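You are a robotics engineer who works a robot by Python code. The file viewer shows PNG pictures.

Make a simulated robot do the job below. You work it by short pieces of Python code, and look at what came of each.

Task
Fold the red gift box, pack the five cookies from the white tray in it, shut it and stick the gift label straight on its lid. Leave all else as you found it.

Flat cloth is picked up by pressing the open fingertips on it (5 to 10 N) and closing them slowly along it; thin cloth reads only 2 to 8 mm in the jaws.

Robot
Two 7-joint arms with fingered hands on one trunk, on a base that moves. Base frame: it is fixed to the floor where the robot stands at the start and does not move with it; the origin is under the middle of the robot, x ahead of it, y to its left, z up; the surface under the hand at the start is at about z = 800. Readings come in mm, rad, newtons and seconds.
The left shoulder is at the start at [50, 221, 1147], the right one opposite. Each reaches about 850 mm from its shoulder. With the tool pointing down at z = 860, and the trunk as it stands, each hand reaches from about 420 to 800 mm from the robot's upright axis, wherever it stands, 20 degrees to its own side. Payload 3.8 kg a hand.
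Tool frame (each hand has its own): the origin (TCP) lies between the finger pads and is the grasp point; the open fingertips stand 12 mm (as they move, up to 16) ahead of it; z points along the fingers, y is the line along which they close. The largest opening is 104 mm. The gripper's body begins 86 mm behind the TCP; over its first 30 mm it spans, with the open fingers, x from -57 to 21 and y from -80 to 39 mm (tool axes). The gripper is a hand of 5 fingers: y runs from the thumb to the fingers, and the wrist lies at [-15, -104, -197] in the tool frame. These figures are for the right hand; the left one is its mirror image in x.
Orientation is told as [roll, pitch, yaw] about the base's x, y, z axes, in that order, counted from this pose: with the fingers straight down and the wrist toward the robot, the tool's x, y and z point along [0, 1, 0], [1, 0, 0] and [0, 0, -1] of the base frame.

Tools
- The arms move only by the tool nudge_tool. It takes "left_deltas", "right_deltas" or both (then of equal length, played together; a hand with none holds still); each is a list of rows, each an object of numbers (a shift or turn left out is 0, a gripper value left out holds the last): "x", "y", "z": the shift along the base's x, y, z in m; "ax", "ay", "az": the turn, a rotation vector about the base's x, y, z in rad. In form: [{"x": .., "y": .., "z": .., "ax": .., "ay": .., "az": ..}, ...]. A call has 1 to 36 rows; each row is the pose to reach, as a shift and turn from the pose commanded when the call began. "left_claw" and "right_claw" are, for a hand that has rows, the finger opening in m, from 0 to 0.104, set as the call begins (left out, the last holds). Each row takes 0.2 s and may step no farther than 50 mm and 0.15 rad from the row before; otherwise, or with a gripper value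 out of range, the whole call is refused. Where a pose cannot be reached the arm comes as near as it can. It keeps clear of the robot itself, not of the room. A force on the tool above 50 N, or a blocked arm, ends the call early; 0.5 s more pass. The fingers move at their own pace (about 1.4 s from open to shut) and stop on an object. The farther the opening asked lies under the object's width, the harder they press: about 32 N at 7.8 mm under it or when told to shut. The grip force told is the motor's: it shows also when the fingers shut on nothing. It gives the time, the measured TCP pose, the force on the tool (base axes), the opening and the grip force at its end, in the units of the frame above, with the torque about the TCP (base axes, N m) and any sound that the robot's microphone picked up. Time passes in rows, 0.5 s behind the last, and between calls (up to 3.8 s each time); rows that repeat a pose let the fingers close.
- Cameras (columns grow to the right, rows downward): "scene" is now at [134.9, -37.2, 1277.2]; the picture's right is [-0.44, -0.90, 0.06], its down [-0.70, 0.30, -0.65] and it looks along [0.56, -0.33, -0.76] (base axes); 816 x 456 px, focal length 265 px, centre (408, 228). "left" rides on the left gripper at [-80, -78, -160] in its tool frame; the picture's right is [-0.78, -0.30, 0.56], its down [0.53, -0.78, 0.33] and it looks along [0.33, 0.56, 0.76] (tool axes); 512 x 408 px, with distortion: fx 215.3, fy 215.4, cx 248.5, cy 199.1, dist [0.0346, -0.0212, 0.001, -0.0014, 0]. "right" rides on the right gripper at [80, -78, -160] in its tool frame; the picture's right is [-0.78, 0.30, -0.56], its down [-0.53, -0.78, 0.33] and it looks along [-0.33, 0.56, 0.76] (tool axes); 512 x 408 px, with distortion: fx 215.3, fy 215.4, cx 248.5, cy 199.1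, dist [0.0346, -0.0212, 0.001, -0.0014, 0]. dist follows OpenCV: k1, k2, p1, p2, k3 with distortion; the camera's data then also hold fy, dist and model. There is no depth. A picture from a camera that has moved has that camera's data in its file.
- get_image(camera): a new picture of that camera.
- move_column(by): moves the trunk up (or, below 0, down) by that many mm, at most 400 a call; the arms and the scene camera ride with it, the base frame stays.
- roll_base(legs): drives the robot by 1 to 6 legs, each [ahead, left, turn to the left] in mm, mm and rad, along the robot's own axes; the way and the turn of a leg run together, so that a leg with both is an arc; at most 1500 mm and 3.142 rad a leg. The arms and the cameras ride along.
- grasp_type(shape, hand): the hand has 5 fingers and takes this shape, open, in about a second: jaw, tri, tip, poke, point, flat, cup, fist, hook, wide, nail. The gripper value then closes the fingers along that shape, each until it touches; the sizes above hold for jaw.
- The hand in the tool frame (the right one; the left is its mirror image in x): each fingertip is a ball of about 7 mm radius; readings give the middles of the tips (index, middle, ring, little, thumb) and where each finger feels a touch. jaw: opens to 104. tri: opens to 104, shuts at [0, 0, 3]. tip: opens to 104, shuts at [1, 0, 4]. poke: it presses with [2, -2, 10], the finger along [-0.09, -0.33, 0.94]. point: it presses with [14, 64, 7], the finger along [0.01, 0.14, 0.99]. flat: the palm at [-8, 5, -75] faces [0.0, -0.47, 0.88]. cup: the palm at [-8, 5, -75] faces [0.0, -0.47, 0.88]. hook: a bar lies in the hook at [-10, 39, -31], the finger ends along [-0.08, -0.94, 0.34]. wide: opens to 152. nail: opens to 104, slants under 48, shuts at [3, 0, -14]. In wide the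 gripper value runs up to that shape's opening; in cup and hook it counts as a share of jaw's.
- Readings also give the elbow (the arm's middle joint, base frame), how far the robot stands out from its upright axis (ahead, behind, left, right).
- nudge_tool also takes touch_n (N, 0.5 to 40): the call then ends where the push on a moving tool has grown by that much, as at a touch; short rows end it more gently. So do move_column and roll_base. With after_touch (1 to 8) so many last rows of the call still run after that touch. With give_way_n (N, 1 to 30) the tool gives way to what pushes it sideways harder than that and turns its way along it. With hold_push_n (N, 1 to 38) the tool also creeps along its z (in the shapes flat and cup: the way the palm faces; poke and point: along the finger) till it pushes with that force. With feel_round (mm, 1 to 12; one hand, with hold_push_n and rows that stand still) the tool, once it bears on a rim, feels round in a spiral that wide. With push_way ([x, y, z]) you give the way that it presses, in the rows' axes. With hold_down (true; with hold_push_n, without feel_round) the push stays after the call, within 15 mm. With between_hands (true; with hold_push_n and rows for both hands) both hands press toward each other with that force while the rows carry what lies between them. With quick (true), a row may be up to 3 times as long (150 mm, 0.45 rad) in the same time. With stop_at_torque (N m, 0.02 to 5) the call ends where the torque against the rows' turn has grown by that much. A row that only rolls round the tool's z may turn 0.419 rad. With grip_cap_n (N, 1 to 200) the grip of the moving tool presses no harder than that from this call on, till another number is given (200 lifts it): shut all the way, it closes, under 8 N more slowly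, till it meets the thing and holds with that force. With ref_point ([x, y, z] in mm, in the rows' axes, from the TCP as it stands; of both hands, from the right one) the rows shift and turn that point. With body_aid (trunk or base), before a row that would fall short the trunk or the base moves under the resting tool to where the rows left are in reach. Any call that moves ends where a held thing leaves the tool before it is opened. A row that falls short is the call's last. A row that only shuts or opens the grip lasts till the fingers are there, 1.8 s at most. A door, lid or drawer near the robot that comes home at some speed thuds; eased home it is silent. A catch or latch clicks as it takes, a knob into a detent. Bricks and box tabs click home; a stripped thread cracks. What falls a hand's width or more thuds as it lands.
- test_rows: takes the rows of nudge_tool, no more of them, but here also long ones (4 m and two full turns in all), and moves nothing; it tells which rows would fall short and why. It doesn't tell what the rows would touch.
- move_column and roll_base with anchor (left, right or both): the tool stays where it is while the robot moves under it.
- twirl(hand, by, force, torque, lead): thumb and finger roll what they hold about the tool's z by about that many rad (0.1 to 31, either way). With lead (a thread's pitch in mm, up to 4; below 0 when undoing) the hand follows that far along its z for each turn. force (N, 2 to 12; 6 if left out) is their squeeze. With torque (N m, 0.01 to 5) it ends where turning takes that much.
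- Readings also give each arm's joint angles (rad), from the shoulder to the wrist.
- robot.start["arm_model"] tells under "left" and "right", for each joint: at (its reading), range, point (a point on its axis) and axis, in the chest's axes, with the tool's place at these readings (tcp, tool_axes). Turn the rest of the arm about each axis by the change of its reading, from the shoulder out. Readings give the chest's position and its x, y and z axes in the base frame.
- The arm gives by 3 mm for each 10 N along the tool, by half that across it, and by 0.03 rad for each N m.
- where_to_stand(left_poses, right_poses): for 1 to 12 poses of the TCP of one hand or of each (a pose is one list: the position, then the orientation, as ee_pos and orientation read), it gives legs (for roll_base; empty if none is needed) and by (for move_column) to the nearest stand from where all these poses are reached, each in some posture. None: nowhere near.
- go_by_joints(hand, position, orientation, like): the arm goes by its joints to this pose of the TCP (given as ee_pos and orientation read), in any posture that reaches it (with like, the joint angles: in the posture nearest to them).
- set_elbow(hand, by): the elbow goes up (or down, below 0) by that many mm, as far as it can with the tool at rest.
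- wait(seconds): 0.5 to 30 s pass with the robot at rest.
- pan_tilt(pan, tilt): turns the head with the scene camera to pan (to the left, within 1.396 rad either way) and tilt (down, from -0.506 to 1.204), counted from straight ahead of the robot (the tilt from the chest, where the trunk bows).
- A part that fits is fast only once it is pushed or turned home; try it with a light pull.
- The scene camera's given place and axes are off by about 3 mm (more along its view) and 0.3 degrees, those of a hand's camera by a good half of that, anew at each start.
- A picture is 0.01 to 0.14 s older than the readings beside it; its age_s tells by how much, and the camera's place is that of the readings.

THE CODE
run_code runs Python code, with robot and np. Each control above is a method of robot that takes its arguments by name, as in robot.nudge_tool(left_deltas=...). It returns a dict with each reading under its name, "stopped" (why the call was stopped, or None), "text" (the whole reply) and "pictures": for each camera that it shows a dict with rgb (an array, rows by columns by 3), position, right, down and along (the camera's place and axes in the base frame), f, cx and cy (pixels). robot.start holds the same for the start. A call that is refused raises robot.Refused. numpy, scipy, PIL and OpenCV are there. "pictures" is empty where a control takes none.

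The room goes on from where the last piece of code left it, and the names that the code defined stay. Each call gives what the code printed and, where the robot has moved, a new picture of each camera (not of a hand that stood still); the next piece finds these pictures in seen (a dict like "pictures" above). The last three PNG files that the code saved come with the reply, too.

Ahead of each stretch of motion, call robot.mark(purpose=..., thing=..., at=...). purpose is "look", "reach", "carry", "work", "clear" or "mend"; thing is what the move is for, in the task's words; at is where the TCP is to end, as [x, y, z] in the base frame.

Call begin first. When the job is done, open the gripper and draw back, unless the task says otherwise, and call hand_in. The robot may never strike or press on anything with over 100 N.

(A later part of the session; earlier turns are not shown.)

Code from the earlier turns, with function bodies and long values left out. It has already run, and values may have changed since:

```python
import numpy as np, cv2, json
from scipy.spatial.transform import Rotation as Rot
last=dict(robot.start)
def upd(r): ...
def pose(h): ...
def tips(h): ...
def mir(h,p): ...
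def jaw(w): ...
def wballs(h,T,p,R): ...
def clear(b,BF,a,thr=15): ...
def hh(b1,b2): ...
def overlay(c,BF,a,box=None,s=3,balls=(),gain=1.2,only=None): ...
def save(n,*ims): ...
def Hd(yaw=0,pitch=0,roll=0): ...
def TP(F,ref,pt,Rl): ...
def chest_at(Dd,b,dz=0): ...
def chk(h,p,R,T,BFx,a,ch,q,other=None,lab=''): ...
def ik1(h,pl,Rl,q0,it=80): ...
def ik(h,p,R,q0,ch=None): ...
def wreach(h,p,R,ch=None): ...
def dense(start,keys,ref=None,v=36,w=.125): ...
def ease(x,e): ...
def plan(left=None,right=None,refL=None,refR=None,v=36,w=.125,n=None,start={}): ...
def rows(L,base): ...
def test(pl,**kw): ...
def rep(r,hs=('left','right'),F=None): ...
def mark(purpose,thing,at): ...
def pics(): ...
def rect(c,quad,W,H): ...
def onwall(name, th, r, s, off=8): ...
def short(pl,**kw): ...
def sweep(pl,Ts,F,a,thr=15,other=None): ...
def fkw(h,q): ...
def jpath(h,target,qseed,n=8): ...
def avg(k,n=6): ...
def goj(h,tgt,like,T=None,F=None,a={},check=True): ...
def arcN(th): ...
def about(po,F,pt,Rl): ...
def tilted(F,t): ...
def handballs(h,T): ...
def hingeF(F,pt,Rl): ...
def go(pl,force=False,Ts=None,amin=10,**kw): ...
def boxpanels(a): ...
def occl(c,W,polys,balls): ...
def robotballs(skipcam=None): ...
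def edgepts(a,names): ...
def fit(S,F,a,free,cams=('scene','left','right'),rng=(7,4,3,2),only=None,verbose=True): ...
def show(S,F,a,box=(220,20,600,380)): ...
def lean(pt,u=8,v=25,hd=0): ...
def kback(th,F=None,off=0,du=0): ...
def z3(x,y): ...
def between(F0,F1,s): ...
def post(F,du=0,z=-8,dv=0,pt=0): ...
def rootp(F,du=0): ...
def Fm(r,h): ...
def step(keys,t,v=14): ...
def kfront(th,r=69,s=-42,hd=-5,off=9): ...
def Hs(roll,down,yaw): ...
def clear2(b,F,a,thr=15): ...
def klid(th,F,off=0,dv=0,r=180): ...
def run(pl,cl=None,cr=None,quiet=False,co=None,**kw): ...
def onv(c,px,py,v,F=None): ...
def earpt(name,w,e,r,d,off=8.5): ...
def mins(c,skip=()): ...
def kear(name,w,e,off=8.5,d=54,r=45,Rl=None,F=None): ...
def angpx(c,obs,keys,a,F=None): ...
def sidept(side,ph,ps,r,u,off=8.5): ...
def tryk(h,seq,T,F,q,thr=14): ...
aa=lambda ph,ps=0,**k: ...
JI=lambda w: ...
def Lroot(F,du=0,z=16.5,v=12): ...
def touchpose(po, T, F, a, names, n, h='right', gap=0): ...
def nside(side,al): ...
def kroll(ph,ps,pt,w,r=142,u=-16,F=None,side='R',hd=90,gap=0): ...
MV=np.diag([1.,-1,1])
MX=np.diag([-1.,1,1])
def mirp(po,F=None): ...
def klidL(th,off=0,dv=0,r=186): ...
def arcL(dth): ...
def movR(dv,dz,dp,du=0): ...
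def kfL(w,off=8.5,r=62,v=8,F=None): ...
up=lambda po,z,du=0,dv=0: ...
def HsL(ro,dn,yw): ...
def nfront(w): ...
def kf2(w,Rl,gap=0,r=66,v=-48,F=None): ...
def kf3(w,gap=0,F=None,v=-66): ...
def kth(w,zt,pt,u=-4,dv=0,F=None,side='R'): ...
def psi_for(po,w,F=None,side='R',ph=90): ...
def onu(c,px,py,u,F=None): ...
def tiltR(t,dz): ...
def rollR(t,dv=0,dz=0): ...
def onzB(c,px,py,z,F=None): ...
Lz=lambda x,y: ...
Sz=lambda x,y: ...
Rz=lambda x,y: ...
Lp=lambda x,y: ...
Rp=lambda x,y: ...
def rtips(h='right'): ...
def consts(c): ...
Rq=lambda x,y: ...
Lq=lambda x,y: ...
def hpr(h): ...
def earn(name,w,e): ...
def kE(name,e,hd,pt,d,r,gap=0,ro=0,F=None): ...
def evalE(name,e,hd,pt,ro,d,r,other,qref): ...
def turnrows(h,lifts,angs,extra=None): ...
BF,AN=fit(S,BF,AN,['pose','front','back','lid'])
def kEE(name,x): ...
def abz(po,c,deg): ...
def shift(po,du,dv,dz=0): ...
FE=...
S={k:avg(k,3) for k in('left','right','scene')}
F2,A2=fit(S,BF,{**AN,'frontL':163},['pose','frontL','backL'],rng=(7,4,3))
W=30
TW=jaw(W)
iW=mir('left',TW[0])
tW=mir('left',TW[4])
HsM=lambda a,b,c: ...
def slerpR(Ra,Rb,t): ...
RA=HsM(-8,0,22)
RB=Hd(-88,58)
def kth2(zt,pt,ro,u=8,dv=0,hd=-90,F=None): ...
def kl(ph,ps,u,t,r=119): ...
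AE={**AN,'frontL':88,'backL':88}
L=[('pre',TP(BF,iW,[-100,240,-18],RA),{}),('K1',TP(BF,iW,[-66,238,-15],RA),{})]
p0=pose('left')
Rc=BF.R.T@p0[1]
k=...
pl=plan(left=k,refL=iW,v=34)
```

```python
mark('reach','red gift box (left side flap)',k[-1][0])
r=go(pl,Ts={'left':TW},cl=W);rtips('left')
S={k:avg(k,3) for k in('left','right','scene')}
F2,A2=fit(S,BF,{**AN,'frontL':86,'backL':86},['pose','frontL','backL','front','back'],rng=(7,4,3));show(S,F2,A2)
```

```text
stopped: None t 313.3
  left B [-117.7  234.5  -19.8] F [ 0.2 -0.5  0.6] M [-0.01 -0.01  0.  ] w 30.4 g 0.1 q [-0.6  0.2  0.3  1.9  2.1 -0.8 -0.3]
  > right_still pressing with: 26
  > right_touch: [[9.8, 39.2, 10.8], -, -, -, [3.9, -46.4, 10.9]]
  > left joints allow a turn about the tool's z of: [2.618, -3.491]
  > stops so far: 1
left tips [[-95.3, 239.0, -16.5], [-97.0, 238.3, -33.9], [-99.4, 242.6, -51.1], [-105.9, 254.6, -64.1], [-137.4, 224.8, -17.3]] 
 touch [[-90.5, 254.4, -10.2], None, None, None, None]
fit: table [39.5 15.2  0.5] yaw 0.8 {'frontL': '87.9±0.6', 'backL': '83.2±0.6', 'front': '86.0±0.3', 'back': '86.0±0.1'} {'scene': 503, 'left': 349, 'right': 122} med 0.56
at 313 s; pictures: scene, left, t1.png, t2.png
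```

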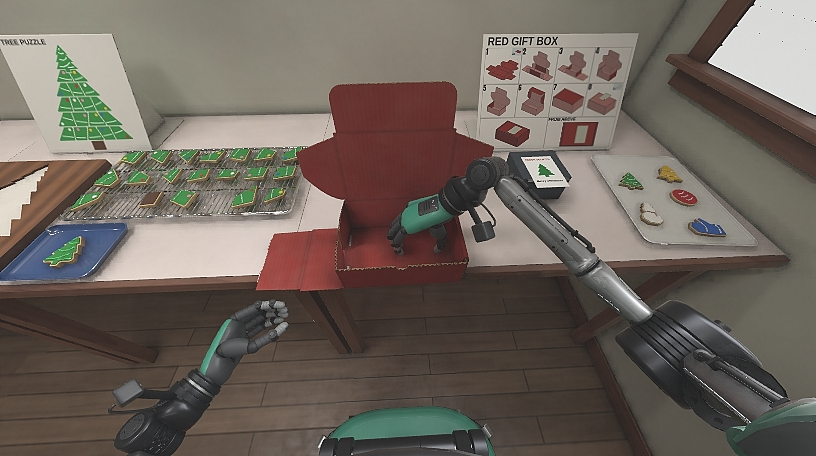

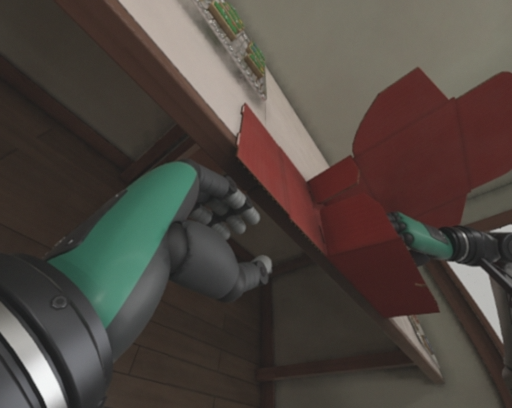

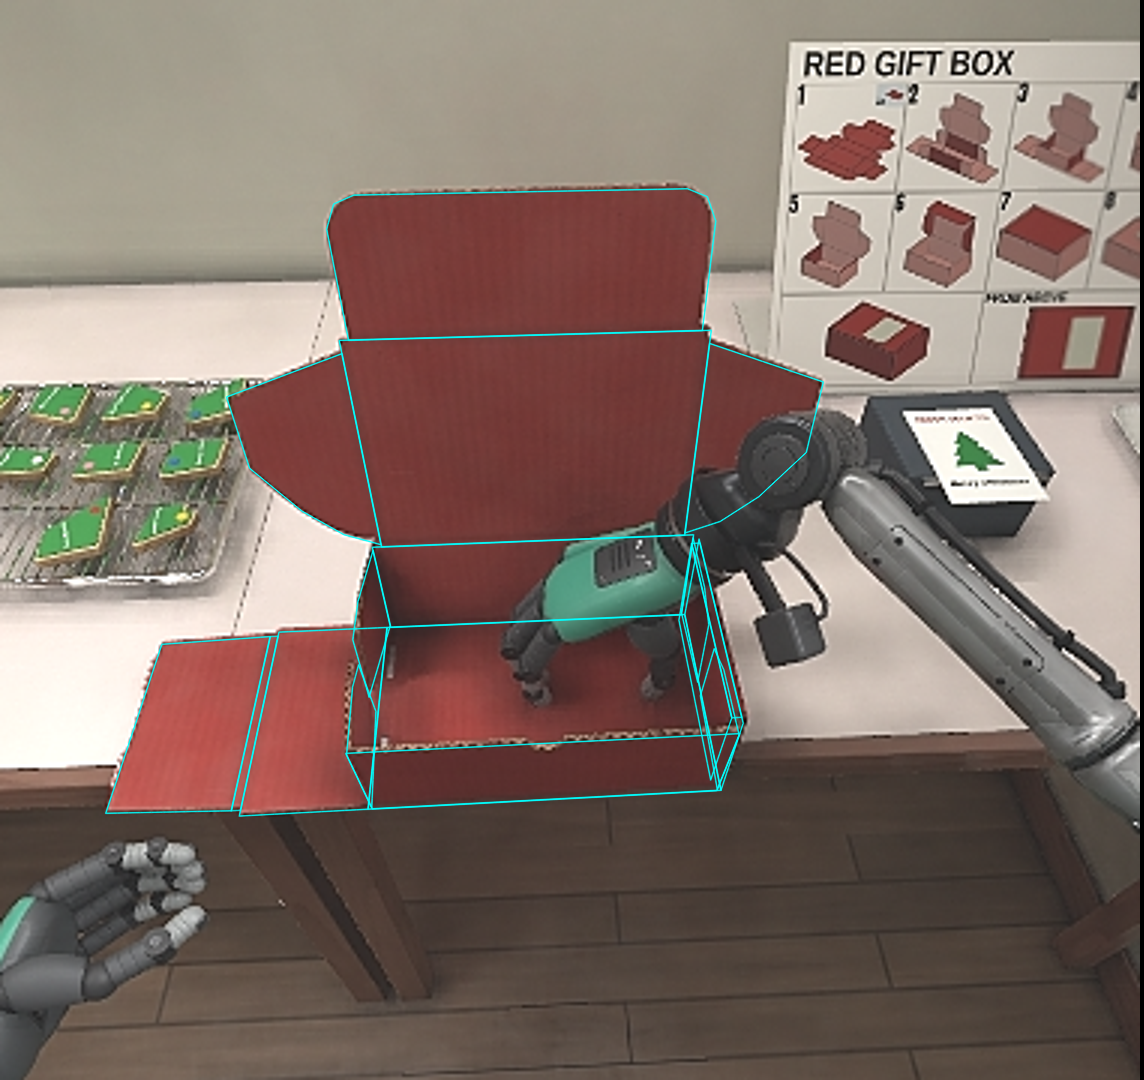

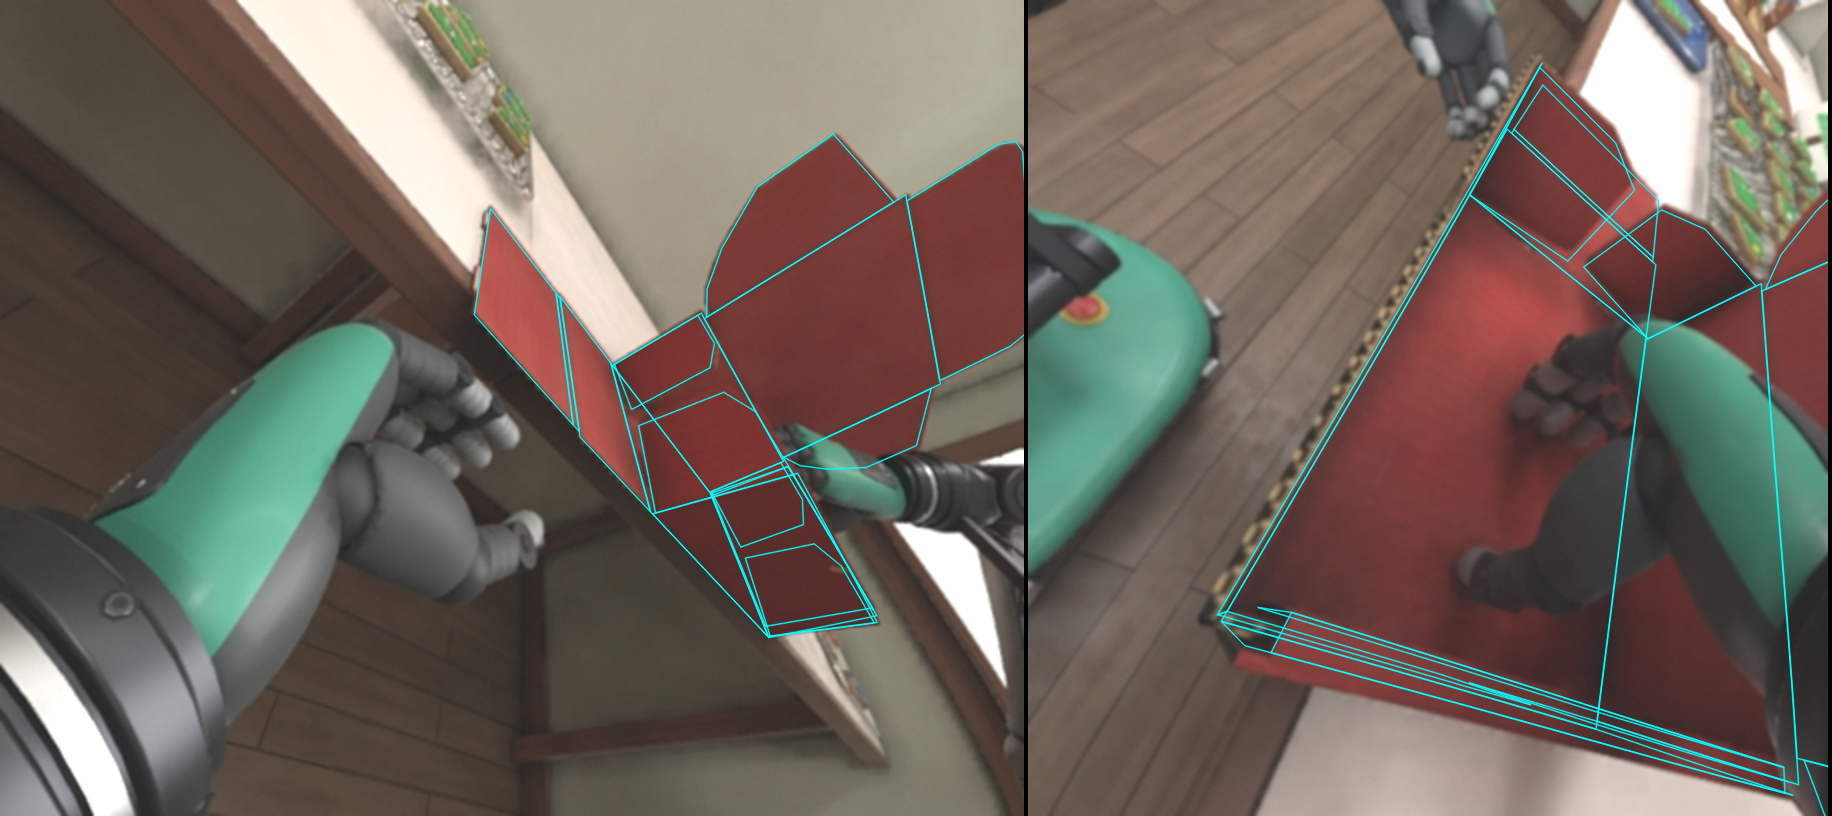

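```python
_upd0=upd
def upd(r):
    for h in('left','right'):
        if h+'_ee_pos' in r and h+'_touch' not in r: last[h+'_touch']=[None]*5
    return _upd0(r)
BF=F2;AN.update(frontL=84,backL=83,front=86,back=86)
k=[TP(BF,iW,[-70,238,-15],RA),TP(BF,iW,[-64,237,-2],RA)]+[kl(*x) for x in((14,10,-62,0),(30,16,-56,.08),(45,20,-44,.3),(60,22,-28,.58),(75,25,-10,.84))]+[kth2(81,57,0,4,dv=7)]
pl=plan(left=k,refL=iW,v=22);print(short(pl))
print({a:b for a,b in sweep(pl,{'left':TW},BF,AE,thr=14).items()})
mark('work','red gift box (lift left side wall)',k[-1][0])
r=go(pl,Ts={'left':TW});rtips('left')
S={k:avg(k,3) for k in('left','right','scene')}
F2,A2=fit(S,BF,{**AN,'frontL':89,'backL':89,'sideL':86,'inL':30},['pose','sideL','inL','frontL','backL'],rng=(12,7,4,3));show(S,F2,A2)
```

```text
N=20 every row is in reach
{'l:inL': (-8, 'r1', 3), 'hands': (96, 'm2', 'm1', 19), 'l:backL': (13, 't2', 19)}
stopped: None t 317.7
  left B [  3.7 127.5 101.3] F [-2.   3.9  1.3] M [-0.08 -0.04 -0.07] w 31.1 g 0.1 q [ 0.4  0.4 -0.   1.5  2.  -1.6 -1.4]
  > left_touch: [[-9.4, 22.5, 11.6], -, -, -, -]
  > right_still pressing with: 26
  > right_touch: [[10.6, 40.3, 10.9], -, -, -, [3.5, -45.6, 11.4]]
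  > left joints allow a turn about the tool's z of: [1.745, -4.014]
  > stops so far: 1
  off left [-0.3  2.8 -0.5] 0.5
left tips [[-3.5, 113.1, 116.5], [14.8, 111.5, 117.4], [32.0, 114.2, 121.2], [45.7, 125.0, 128.5], [4.1, 138.4, 82.0]] 
 touch [[-5.8, 105.5, 113.7], None, None, None, None]
fit: table [40.7 13.1  0.5] yaw 1.95 {'sideL': '88.4±0.6', 'inL': '24.7±0.8', 'frontL': '67.2±1.5', 'backL': '70.5±1.1'} {'scene': 330, 'left': 93, 'right': 110} med 0.49
at 318 s; pictures: scene, left, t1.png, t2.png
```

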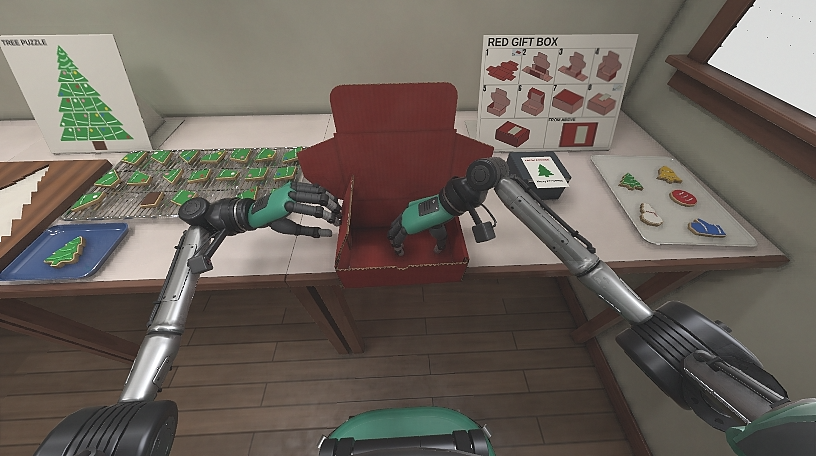

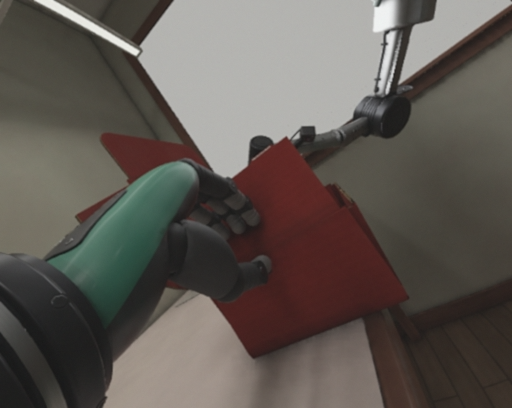

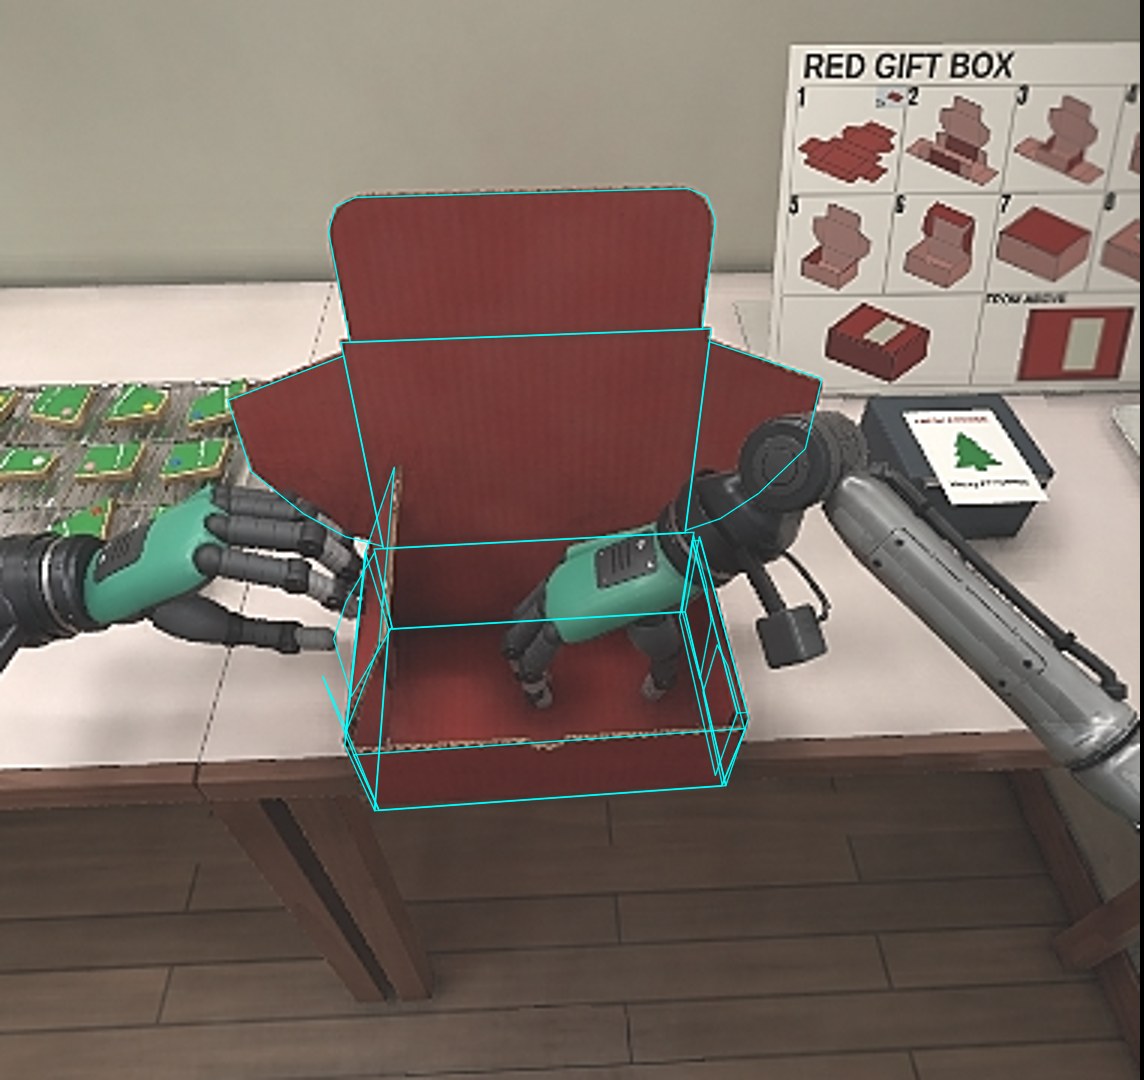

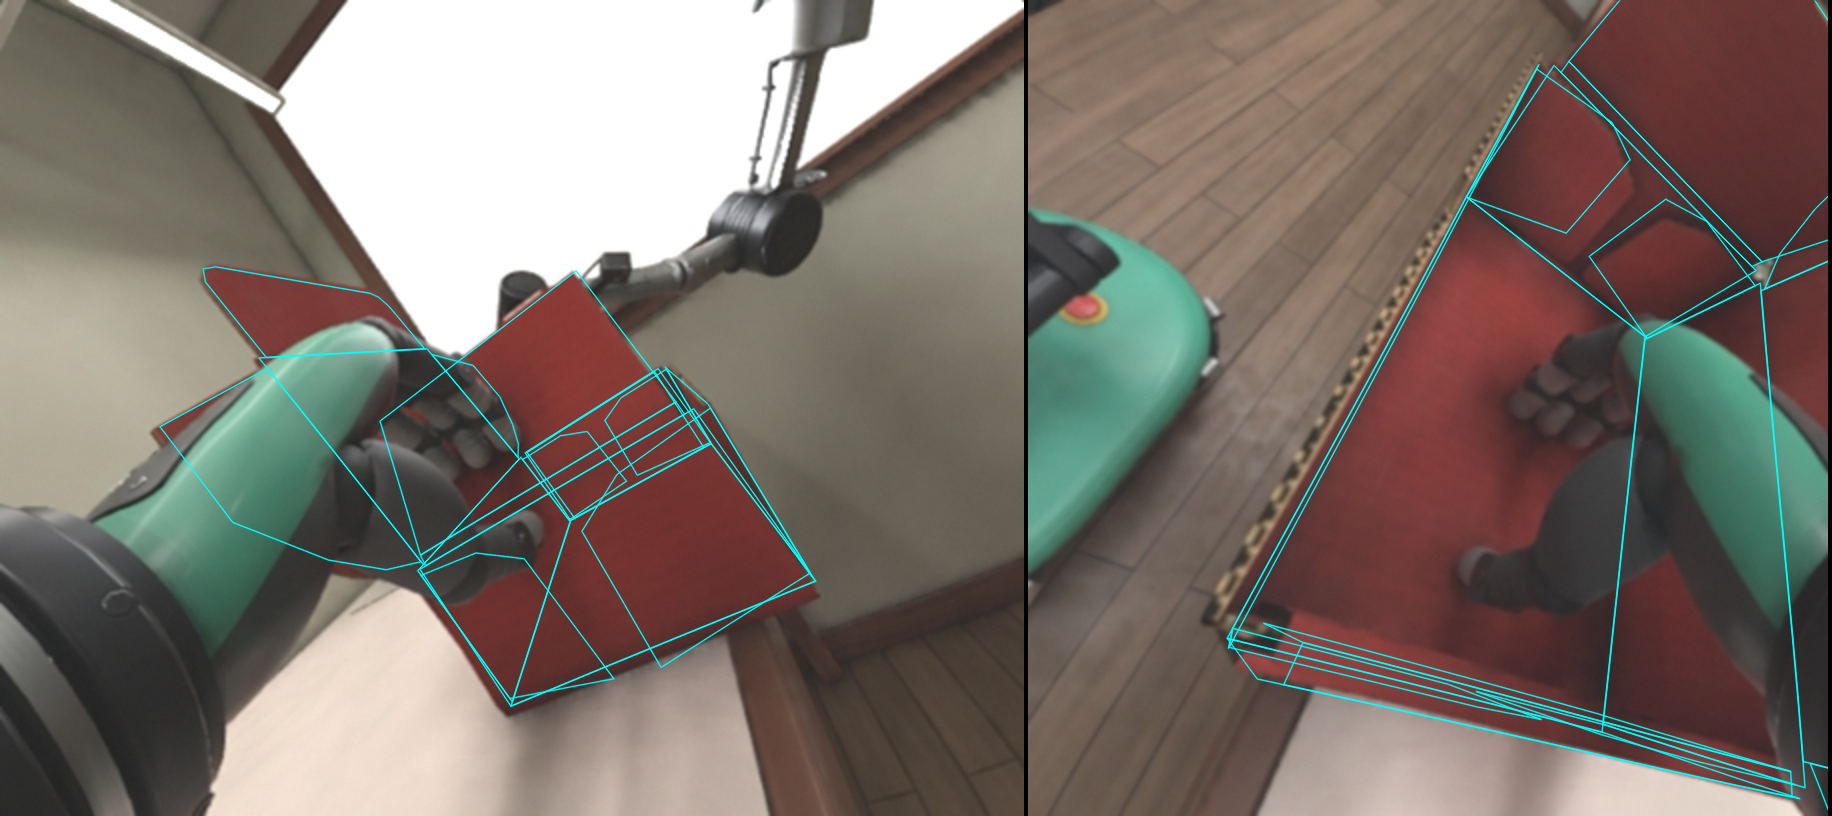

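```python
S={k:avg(k,6) for k in('left','right','scene')}
F2,A2=fit(S,BF,{**AN,'frontL':90,'backL':90,'sideL':88,'inL':25},['pose','sideL','inL'],rng=(5,4,3,2))
save('t1.png',overlay(S['left'],F2,None,(190,120,420,370),5,gain=2))
save('t2.png',overlay(S['right'],F2,None,(210,0,400,190),6,gain=2.2))
print(BF.l(F2.o),F2.deg-BF.deg)
```

```text
fit: table [40.8 13.3  0.5] yaw 1.8 {'sideL': '88.4±0.6', 'inL': '25.0±0.8'} {'scene': 310, 'left': 87, 'right': 103} med 0.39
[ 1.2830817  -1.89849888  0.        ] 1.0073056903833901
at 318 s; pictures: t1.png, t2.png
```

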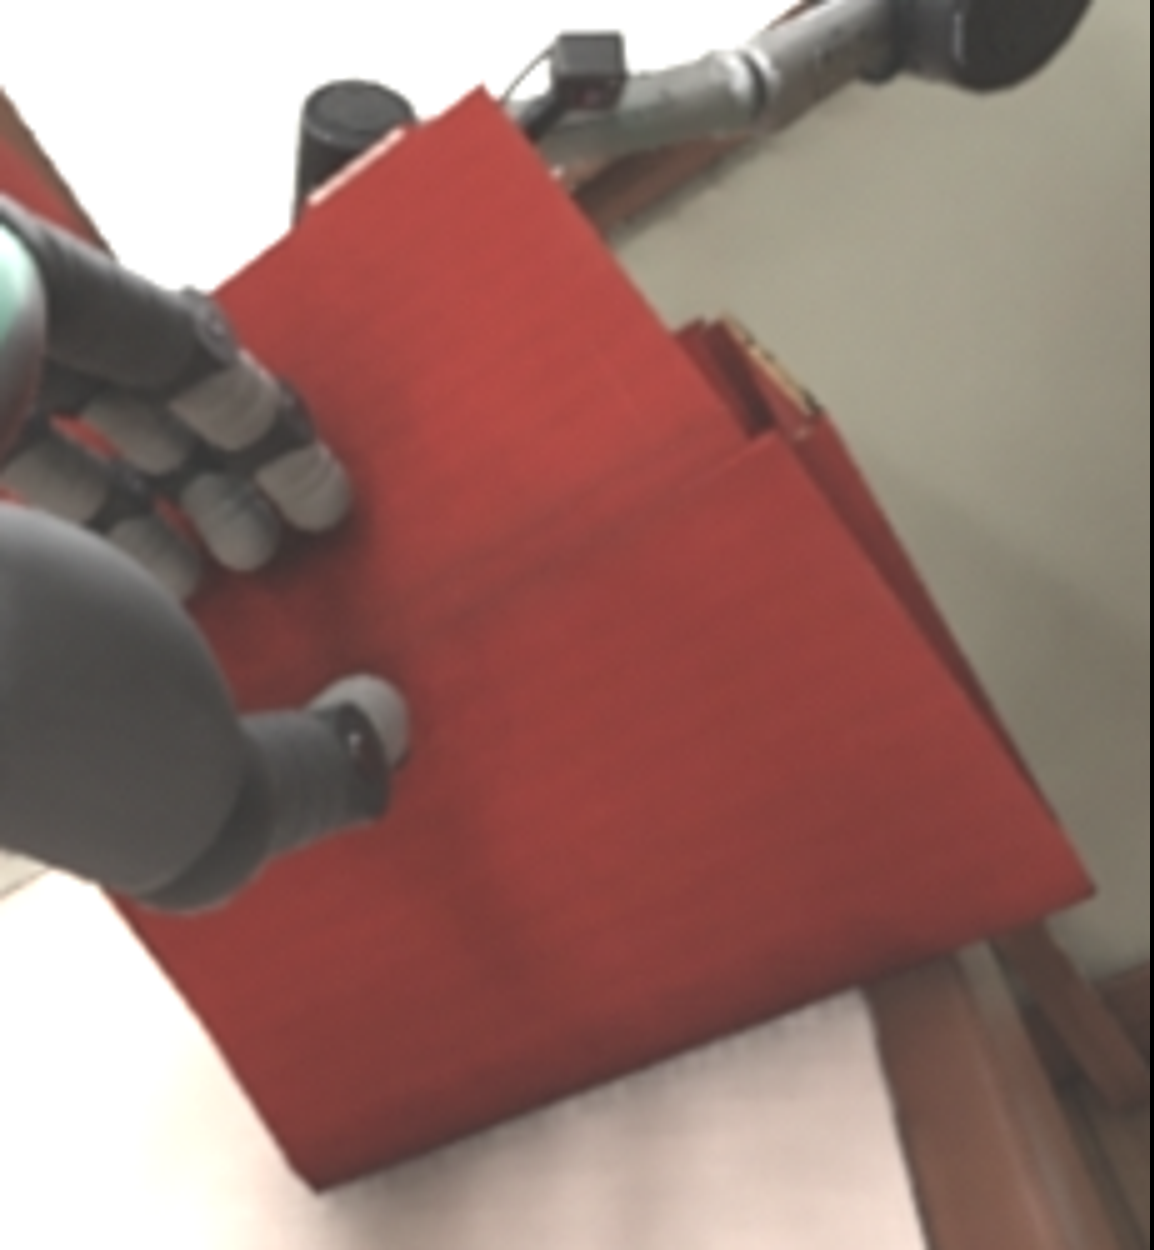

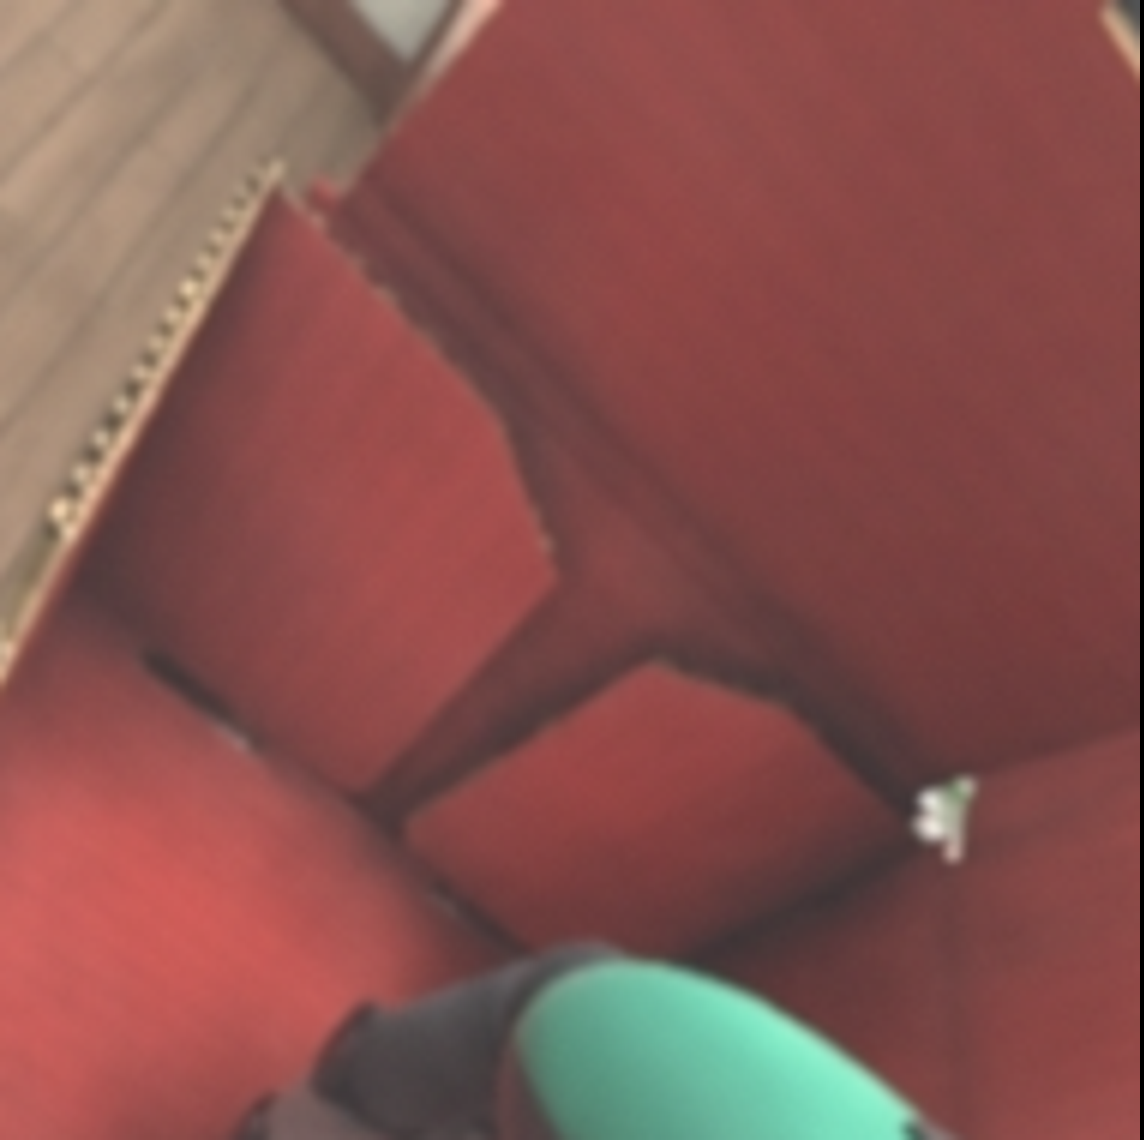

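```python
CMD={'left':pl['left'][-1]}
def mv(pl,cl=None,cr=None,chk=True,Ts=None,amin=8,**kw):
    # like go, but rows count from the pose last commanded (where known)
    if chk:
        s=short(pl)
        if 'every row' not in s: raise Exception('not run: '+s)
        sw=sweep(pl,Ts or {h:mir(h,tips(h)) for h in pl},BF,{},thr=amin)
        bad={k:v for k,v in sw.items() if (k[2:] in('disp','label','rack','card','rwall') or k=='hands') and v[0]<amin}
        if bad: raise Exception('not run: '+str(bad))
    N=len(next(iter(pl.values())));base={h:CMD.get(h) or pose(h) for h in pl};k=int(np.ceil(N/36));cut=np.linspace(0,N,k+1).round().astype(int)
    for a,b in zip(cut,cut[1:]):
        args={h+'_deltas':rows(L[a:b],base[h]) for h,L in pl.items()}
        if a==0:
            if cl is not None: args['left_claw']=cl/1000
            if cr is not None: args['right_claw']=cr/1000
        r=upd(robot.nudge_tool(**args,**kw));base={h:L[b-1] for h,L in pl.items()}
        if r.get('stopped'): break
    rep(r,tuple(pl))
    for h,L in pl.items():
        p,R=pose(h);e=np.linalg.norm(p-L[-1][0]);er=np.degrees(Rot.from_matrix(R@L[-1][1].T).magnitude())
        if e>1.5 or er>1.2: print('  off',h,(BF.R.T@(p-L[-1][0])).round(1),round(er,1))
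        F=np.linalg.norm(last[h+'_ft_force'])
        if r.get('stopped') or 'hold_push_n' in kw or 'give_way_n' in kw: CMD[h]=(p-.55*np.array(last[h+'_ft_force'])*(F>1.5),R)
        elif F<1.2 and e>1.5: CMD[h]=(p,R)
        else: CMD[h]=L[-1]
    return r
k=[kth2(78,45,0,7,dv=1.5),kth2(74,32,3,8),kth2(66,20,8,10),kth2(59,15,12,11)]
pl=plan(left=k,refL=tW,v=7,w=.075,start=CMD);print(short(pl))
mark('work','red gift box (roll left inner wall over the ears)',k[-1][0])
r=mv(pl,Ts={'left':TW});rtips('left')
S={k:avg(k,4) for k in('left','right','scene')}
save('t1.png',overlay(S['left'],F2,None,(170,100,420,370),4,gain=2),overlay(S['scene'],BF,None,(290,170,430,310),7,gain=1.6))
save('t2.png',overlay(S['right'],F2,None,(210,0,400,190),6,gain=2.2))
```

```text
N=12 every row is in reach
stopped: None t 321.0
  left B [  8.6 106.4  70.2] F [ 0.4 -1.1  4.2] M [-0.08  0.02 -0.02] w 31.0 g 0.0 q [ 0.5  0.5 -0.3  1.9  1.4 -1.4 -1.1]
  > left_touch: [[-5.4, 18.3, 6.9], -, -, -, -]
  > right_still pressing with: 26
  > right_touch: [[9.6, 39.9, 10.4], [-6.9, 36.9, 11.9], -, -, [3.8, -45.2, 11.2]]
  > left joints allow a turn about the tool's z of: [2.618, -2.094]
  > stops so far: 1
  off left [-0.6 -0.1  2.8] 0.6
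left tips [[3.5, 83.6, 71.3], [19.2, 83.7, 73.8], [35.1, 83.2, 82.0], [45.8, 86.5, 97.2], [10.4, 127.3, 63.2]] 
 touch [[3.7, 86.9, 67.2], None, None, None, None]
at 321 s; pictures: scene, left, t1.png, t2.png
```

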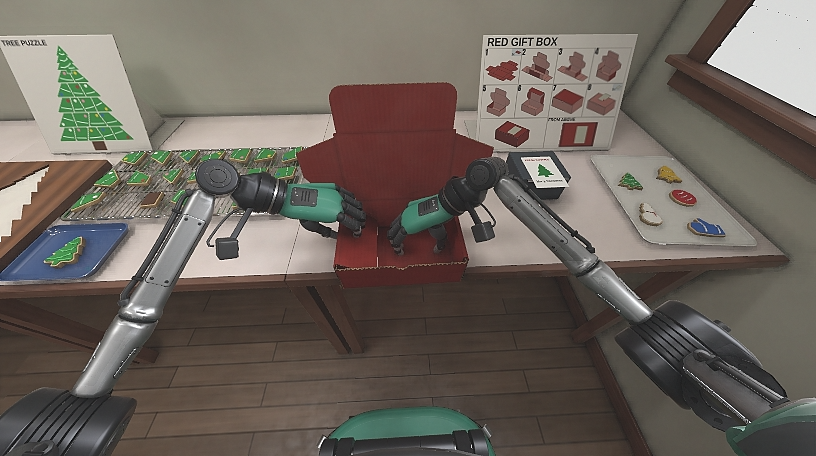

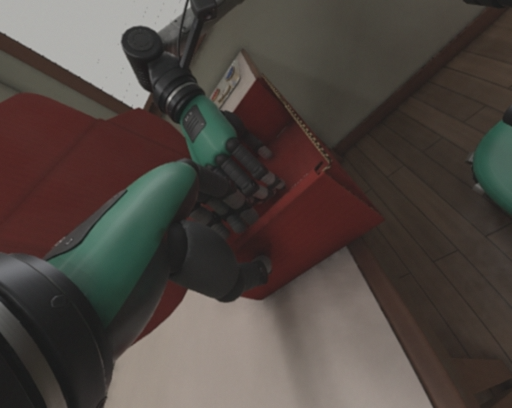

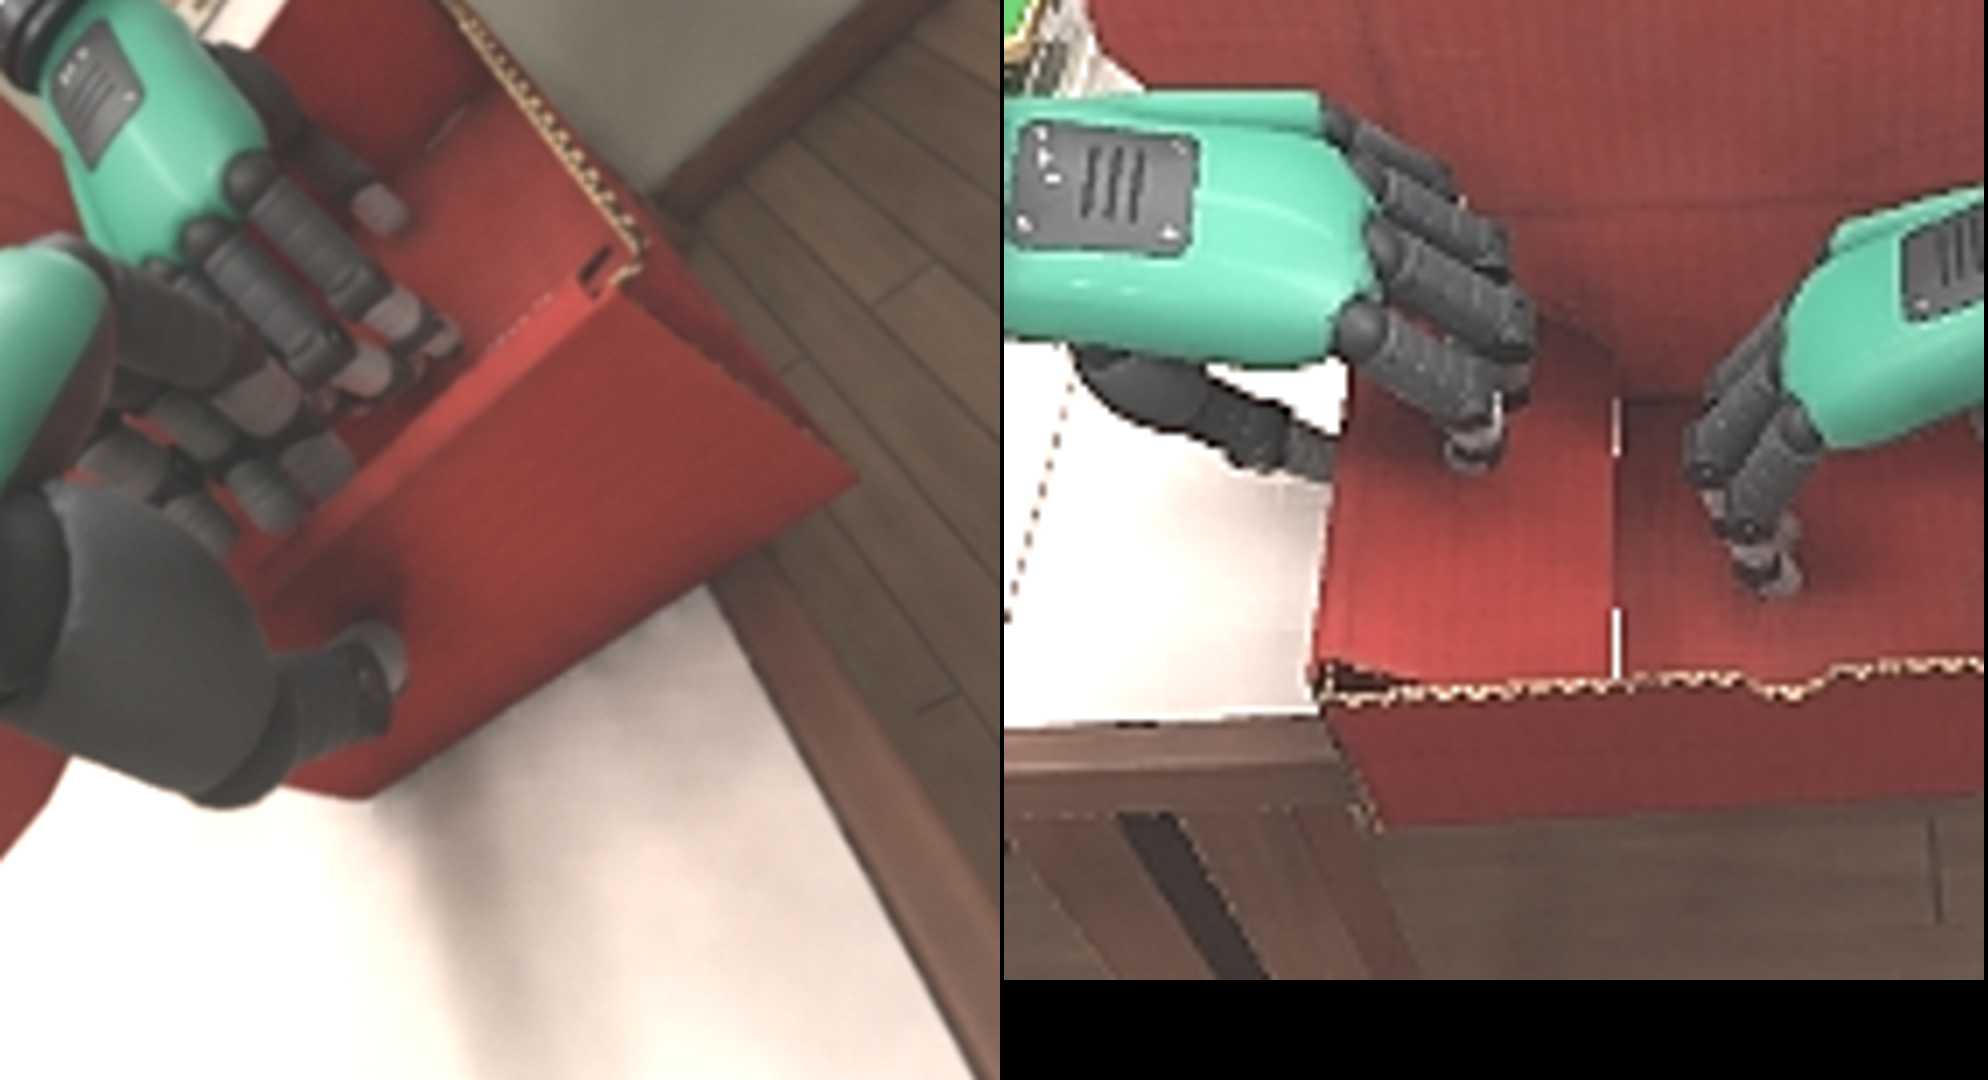

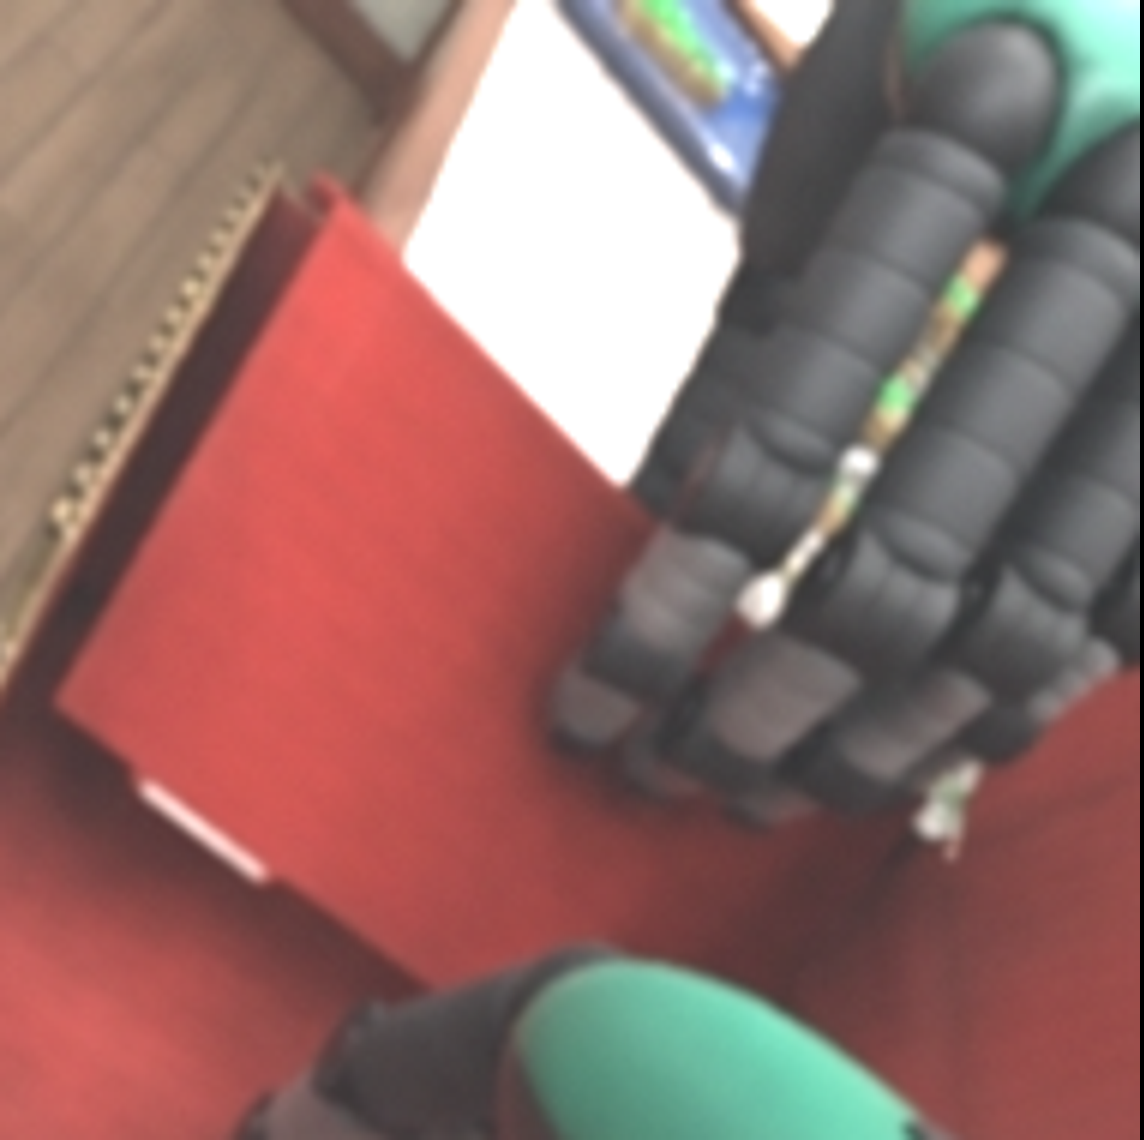

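```python
k=[TP(BF,iW,[6,86,52],Hd(-91,9,18)),TP(BF,iW,[9,93,36],Hd(-92,2,23)),TP(BF,iW,[11,102,28],Hd(-92,-4,26))]
pl=plan(left=k,refL=iW,v=8,w=.075,start=CMD);print(short(pl))
print(sweep({'left':pl['left'][-2:]},{'left':TW},BF,{**AN,'sideL':90,'inL':176,'frontL':90,'backL':90},thr=12))
mark('work','red gift box (left inner wall toward its slots)',k[-1][0])
r=mv(pl,Ts={'left':TW});rtips('left')
S={k:avg(k,6) for k in('left','right')}
save('t2.png',overlay(S['right'],F2,None,(210,0,400,190),6,gain=2.2))
```

```text
N=7 every row is in reach
{'l:backL': (5, 'i2', 1), 'l:sideL': (8, 'i2', 1), 'l:inL': (-2, 'i2', 1), 'hands': (47, 'm1', 'm1', 0)}
stopped: None t 322.9
  left B [ 13.6 118.2  41. ] F [ -2.4 -10.8   8.4] M [-0.22  0.05 -0.06] w 32.8 g 0.1 q [ 0.4  0.6 -0.4  2.   1.  -1.3 -1.1]
  > left_touch: [[-6.2, 21.8, 6.0], [11.7, 19.4, 5.9], -, -, -]
  > right_still pressing with: 26
  > right_touch: [[9.9, 40.9, 11.6], -, -, -, [4.2, -45.5, 10.7]]
  > left joints allow a turn about the tool's z of: [3.491, -1.396]
  > stops so far: 1
  off left [-1.2 -5.4  5.7] 1.1
left tips [[11.2, 91.6, 32.5], [25.4, 93.7, 41.6], [39.0, 93.5, 52.2], [45.3, 92.4, 69.9], [14.7, 140.3, 40.9]] 
 touch [[10.5, 96.9, 31.7], [26.5, 98.7, 40.0], None, None, None]
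at 323 s; pictures: scene, left, t2.png
```

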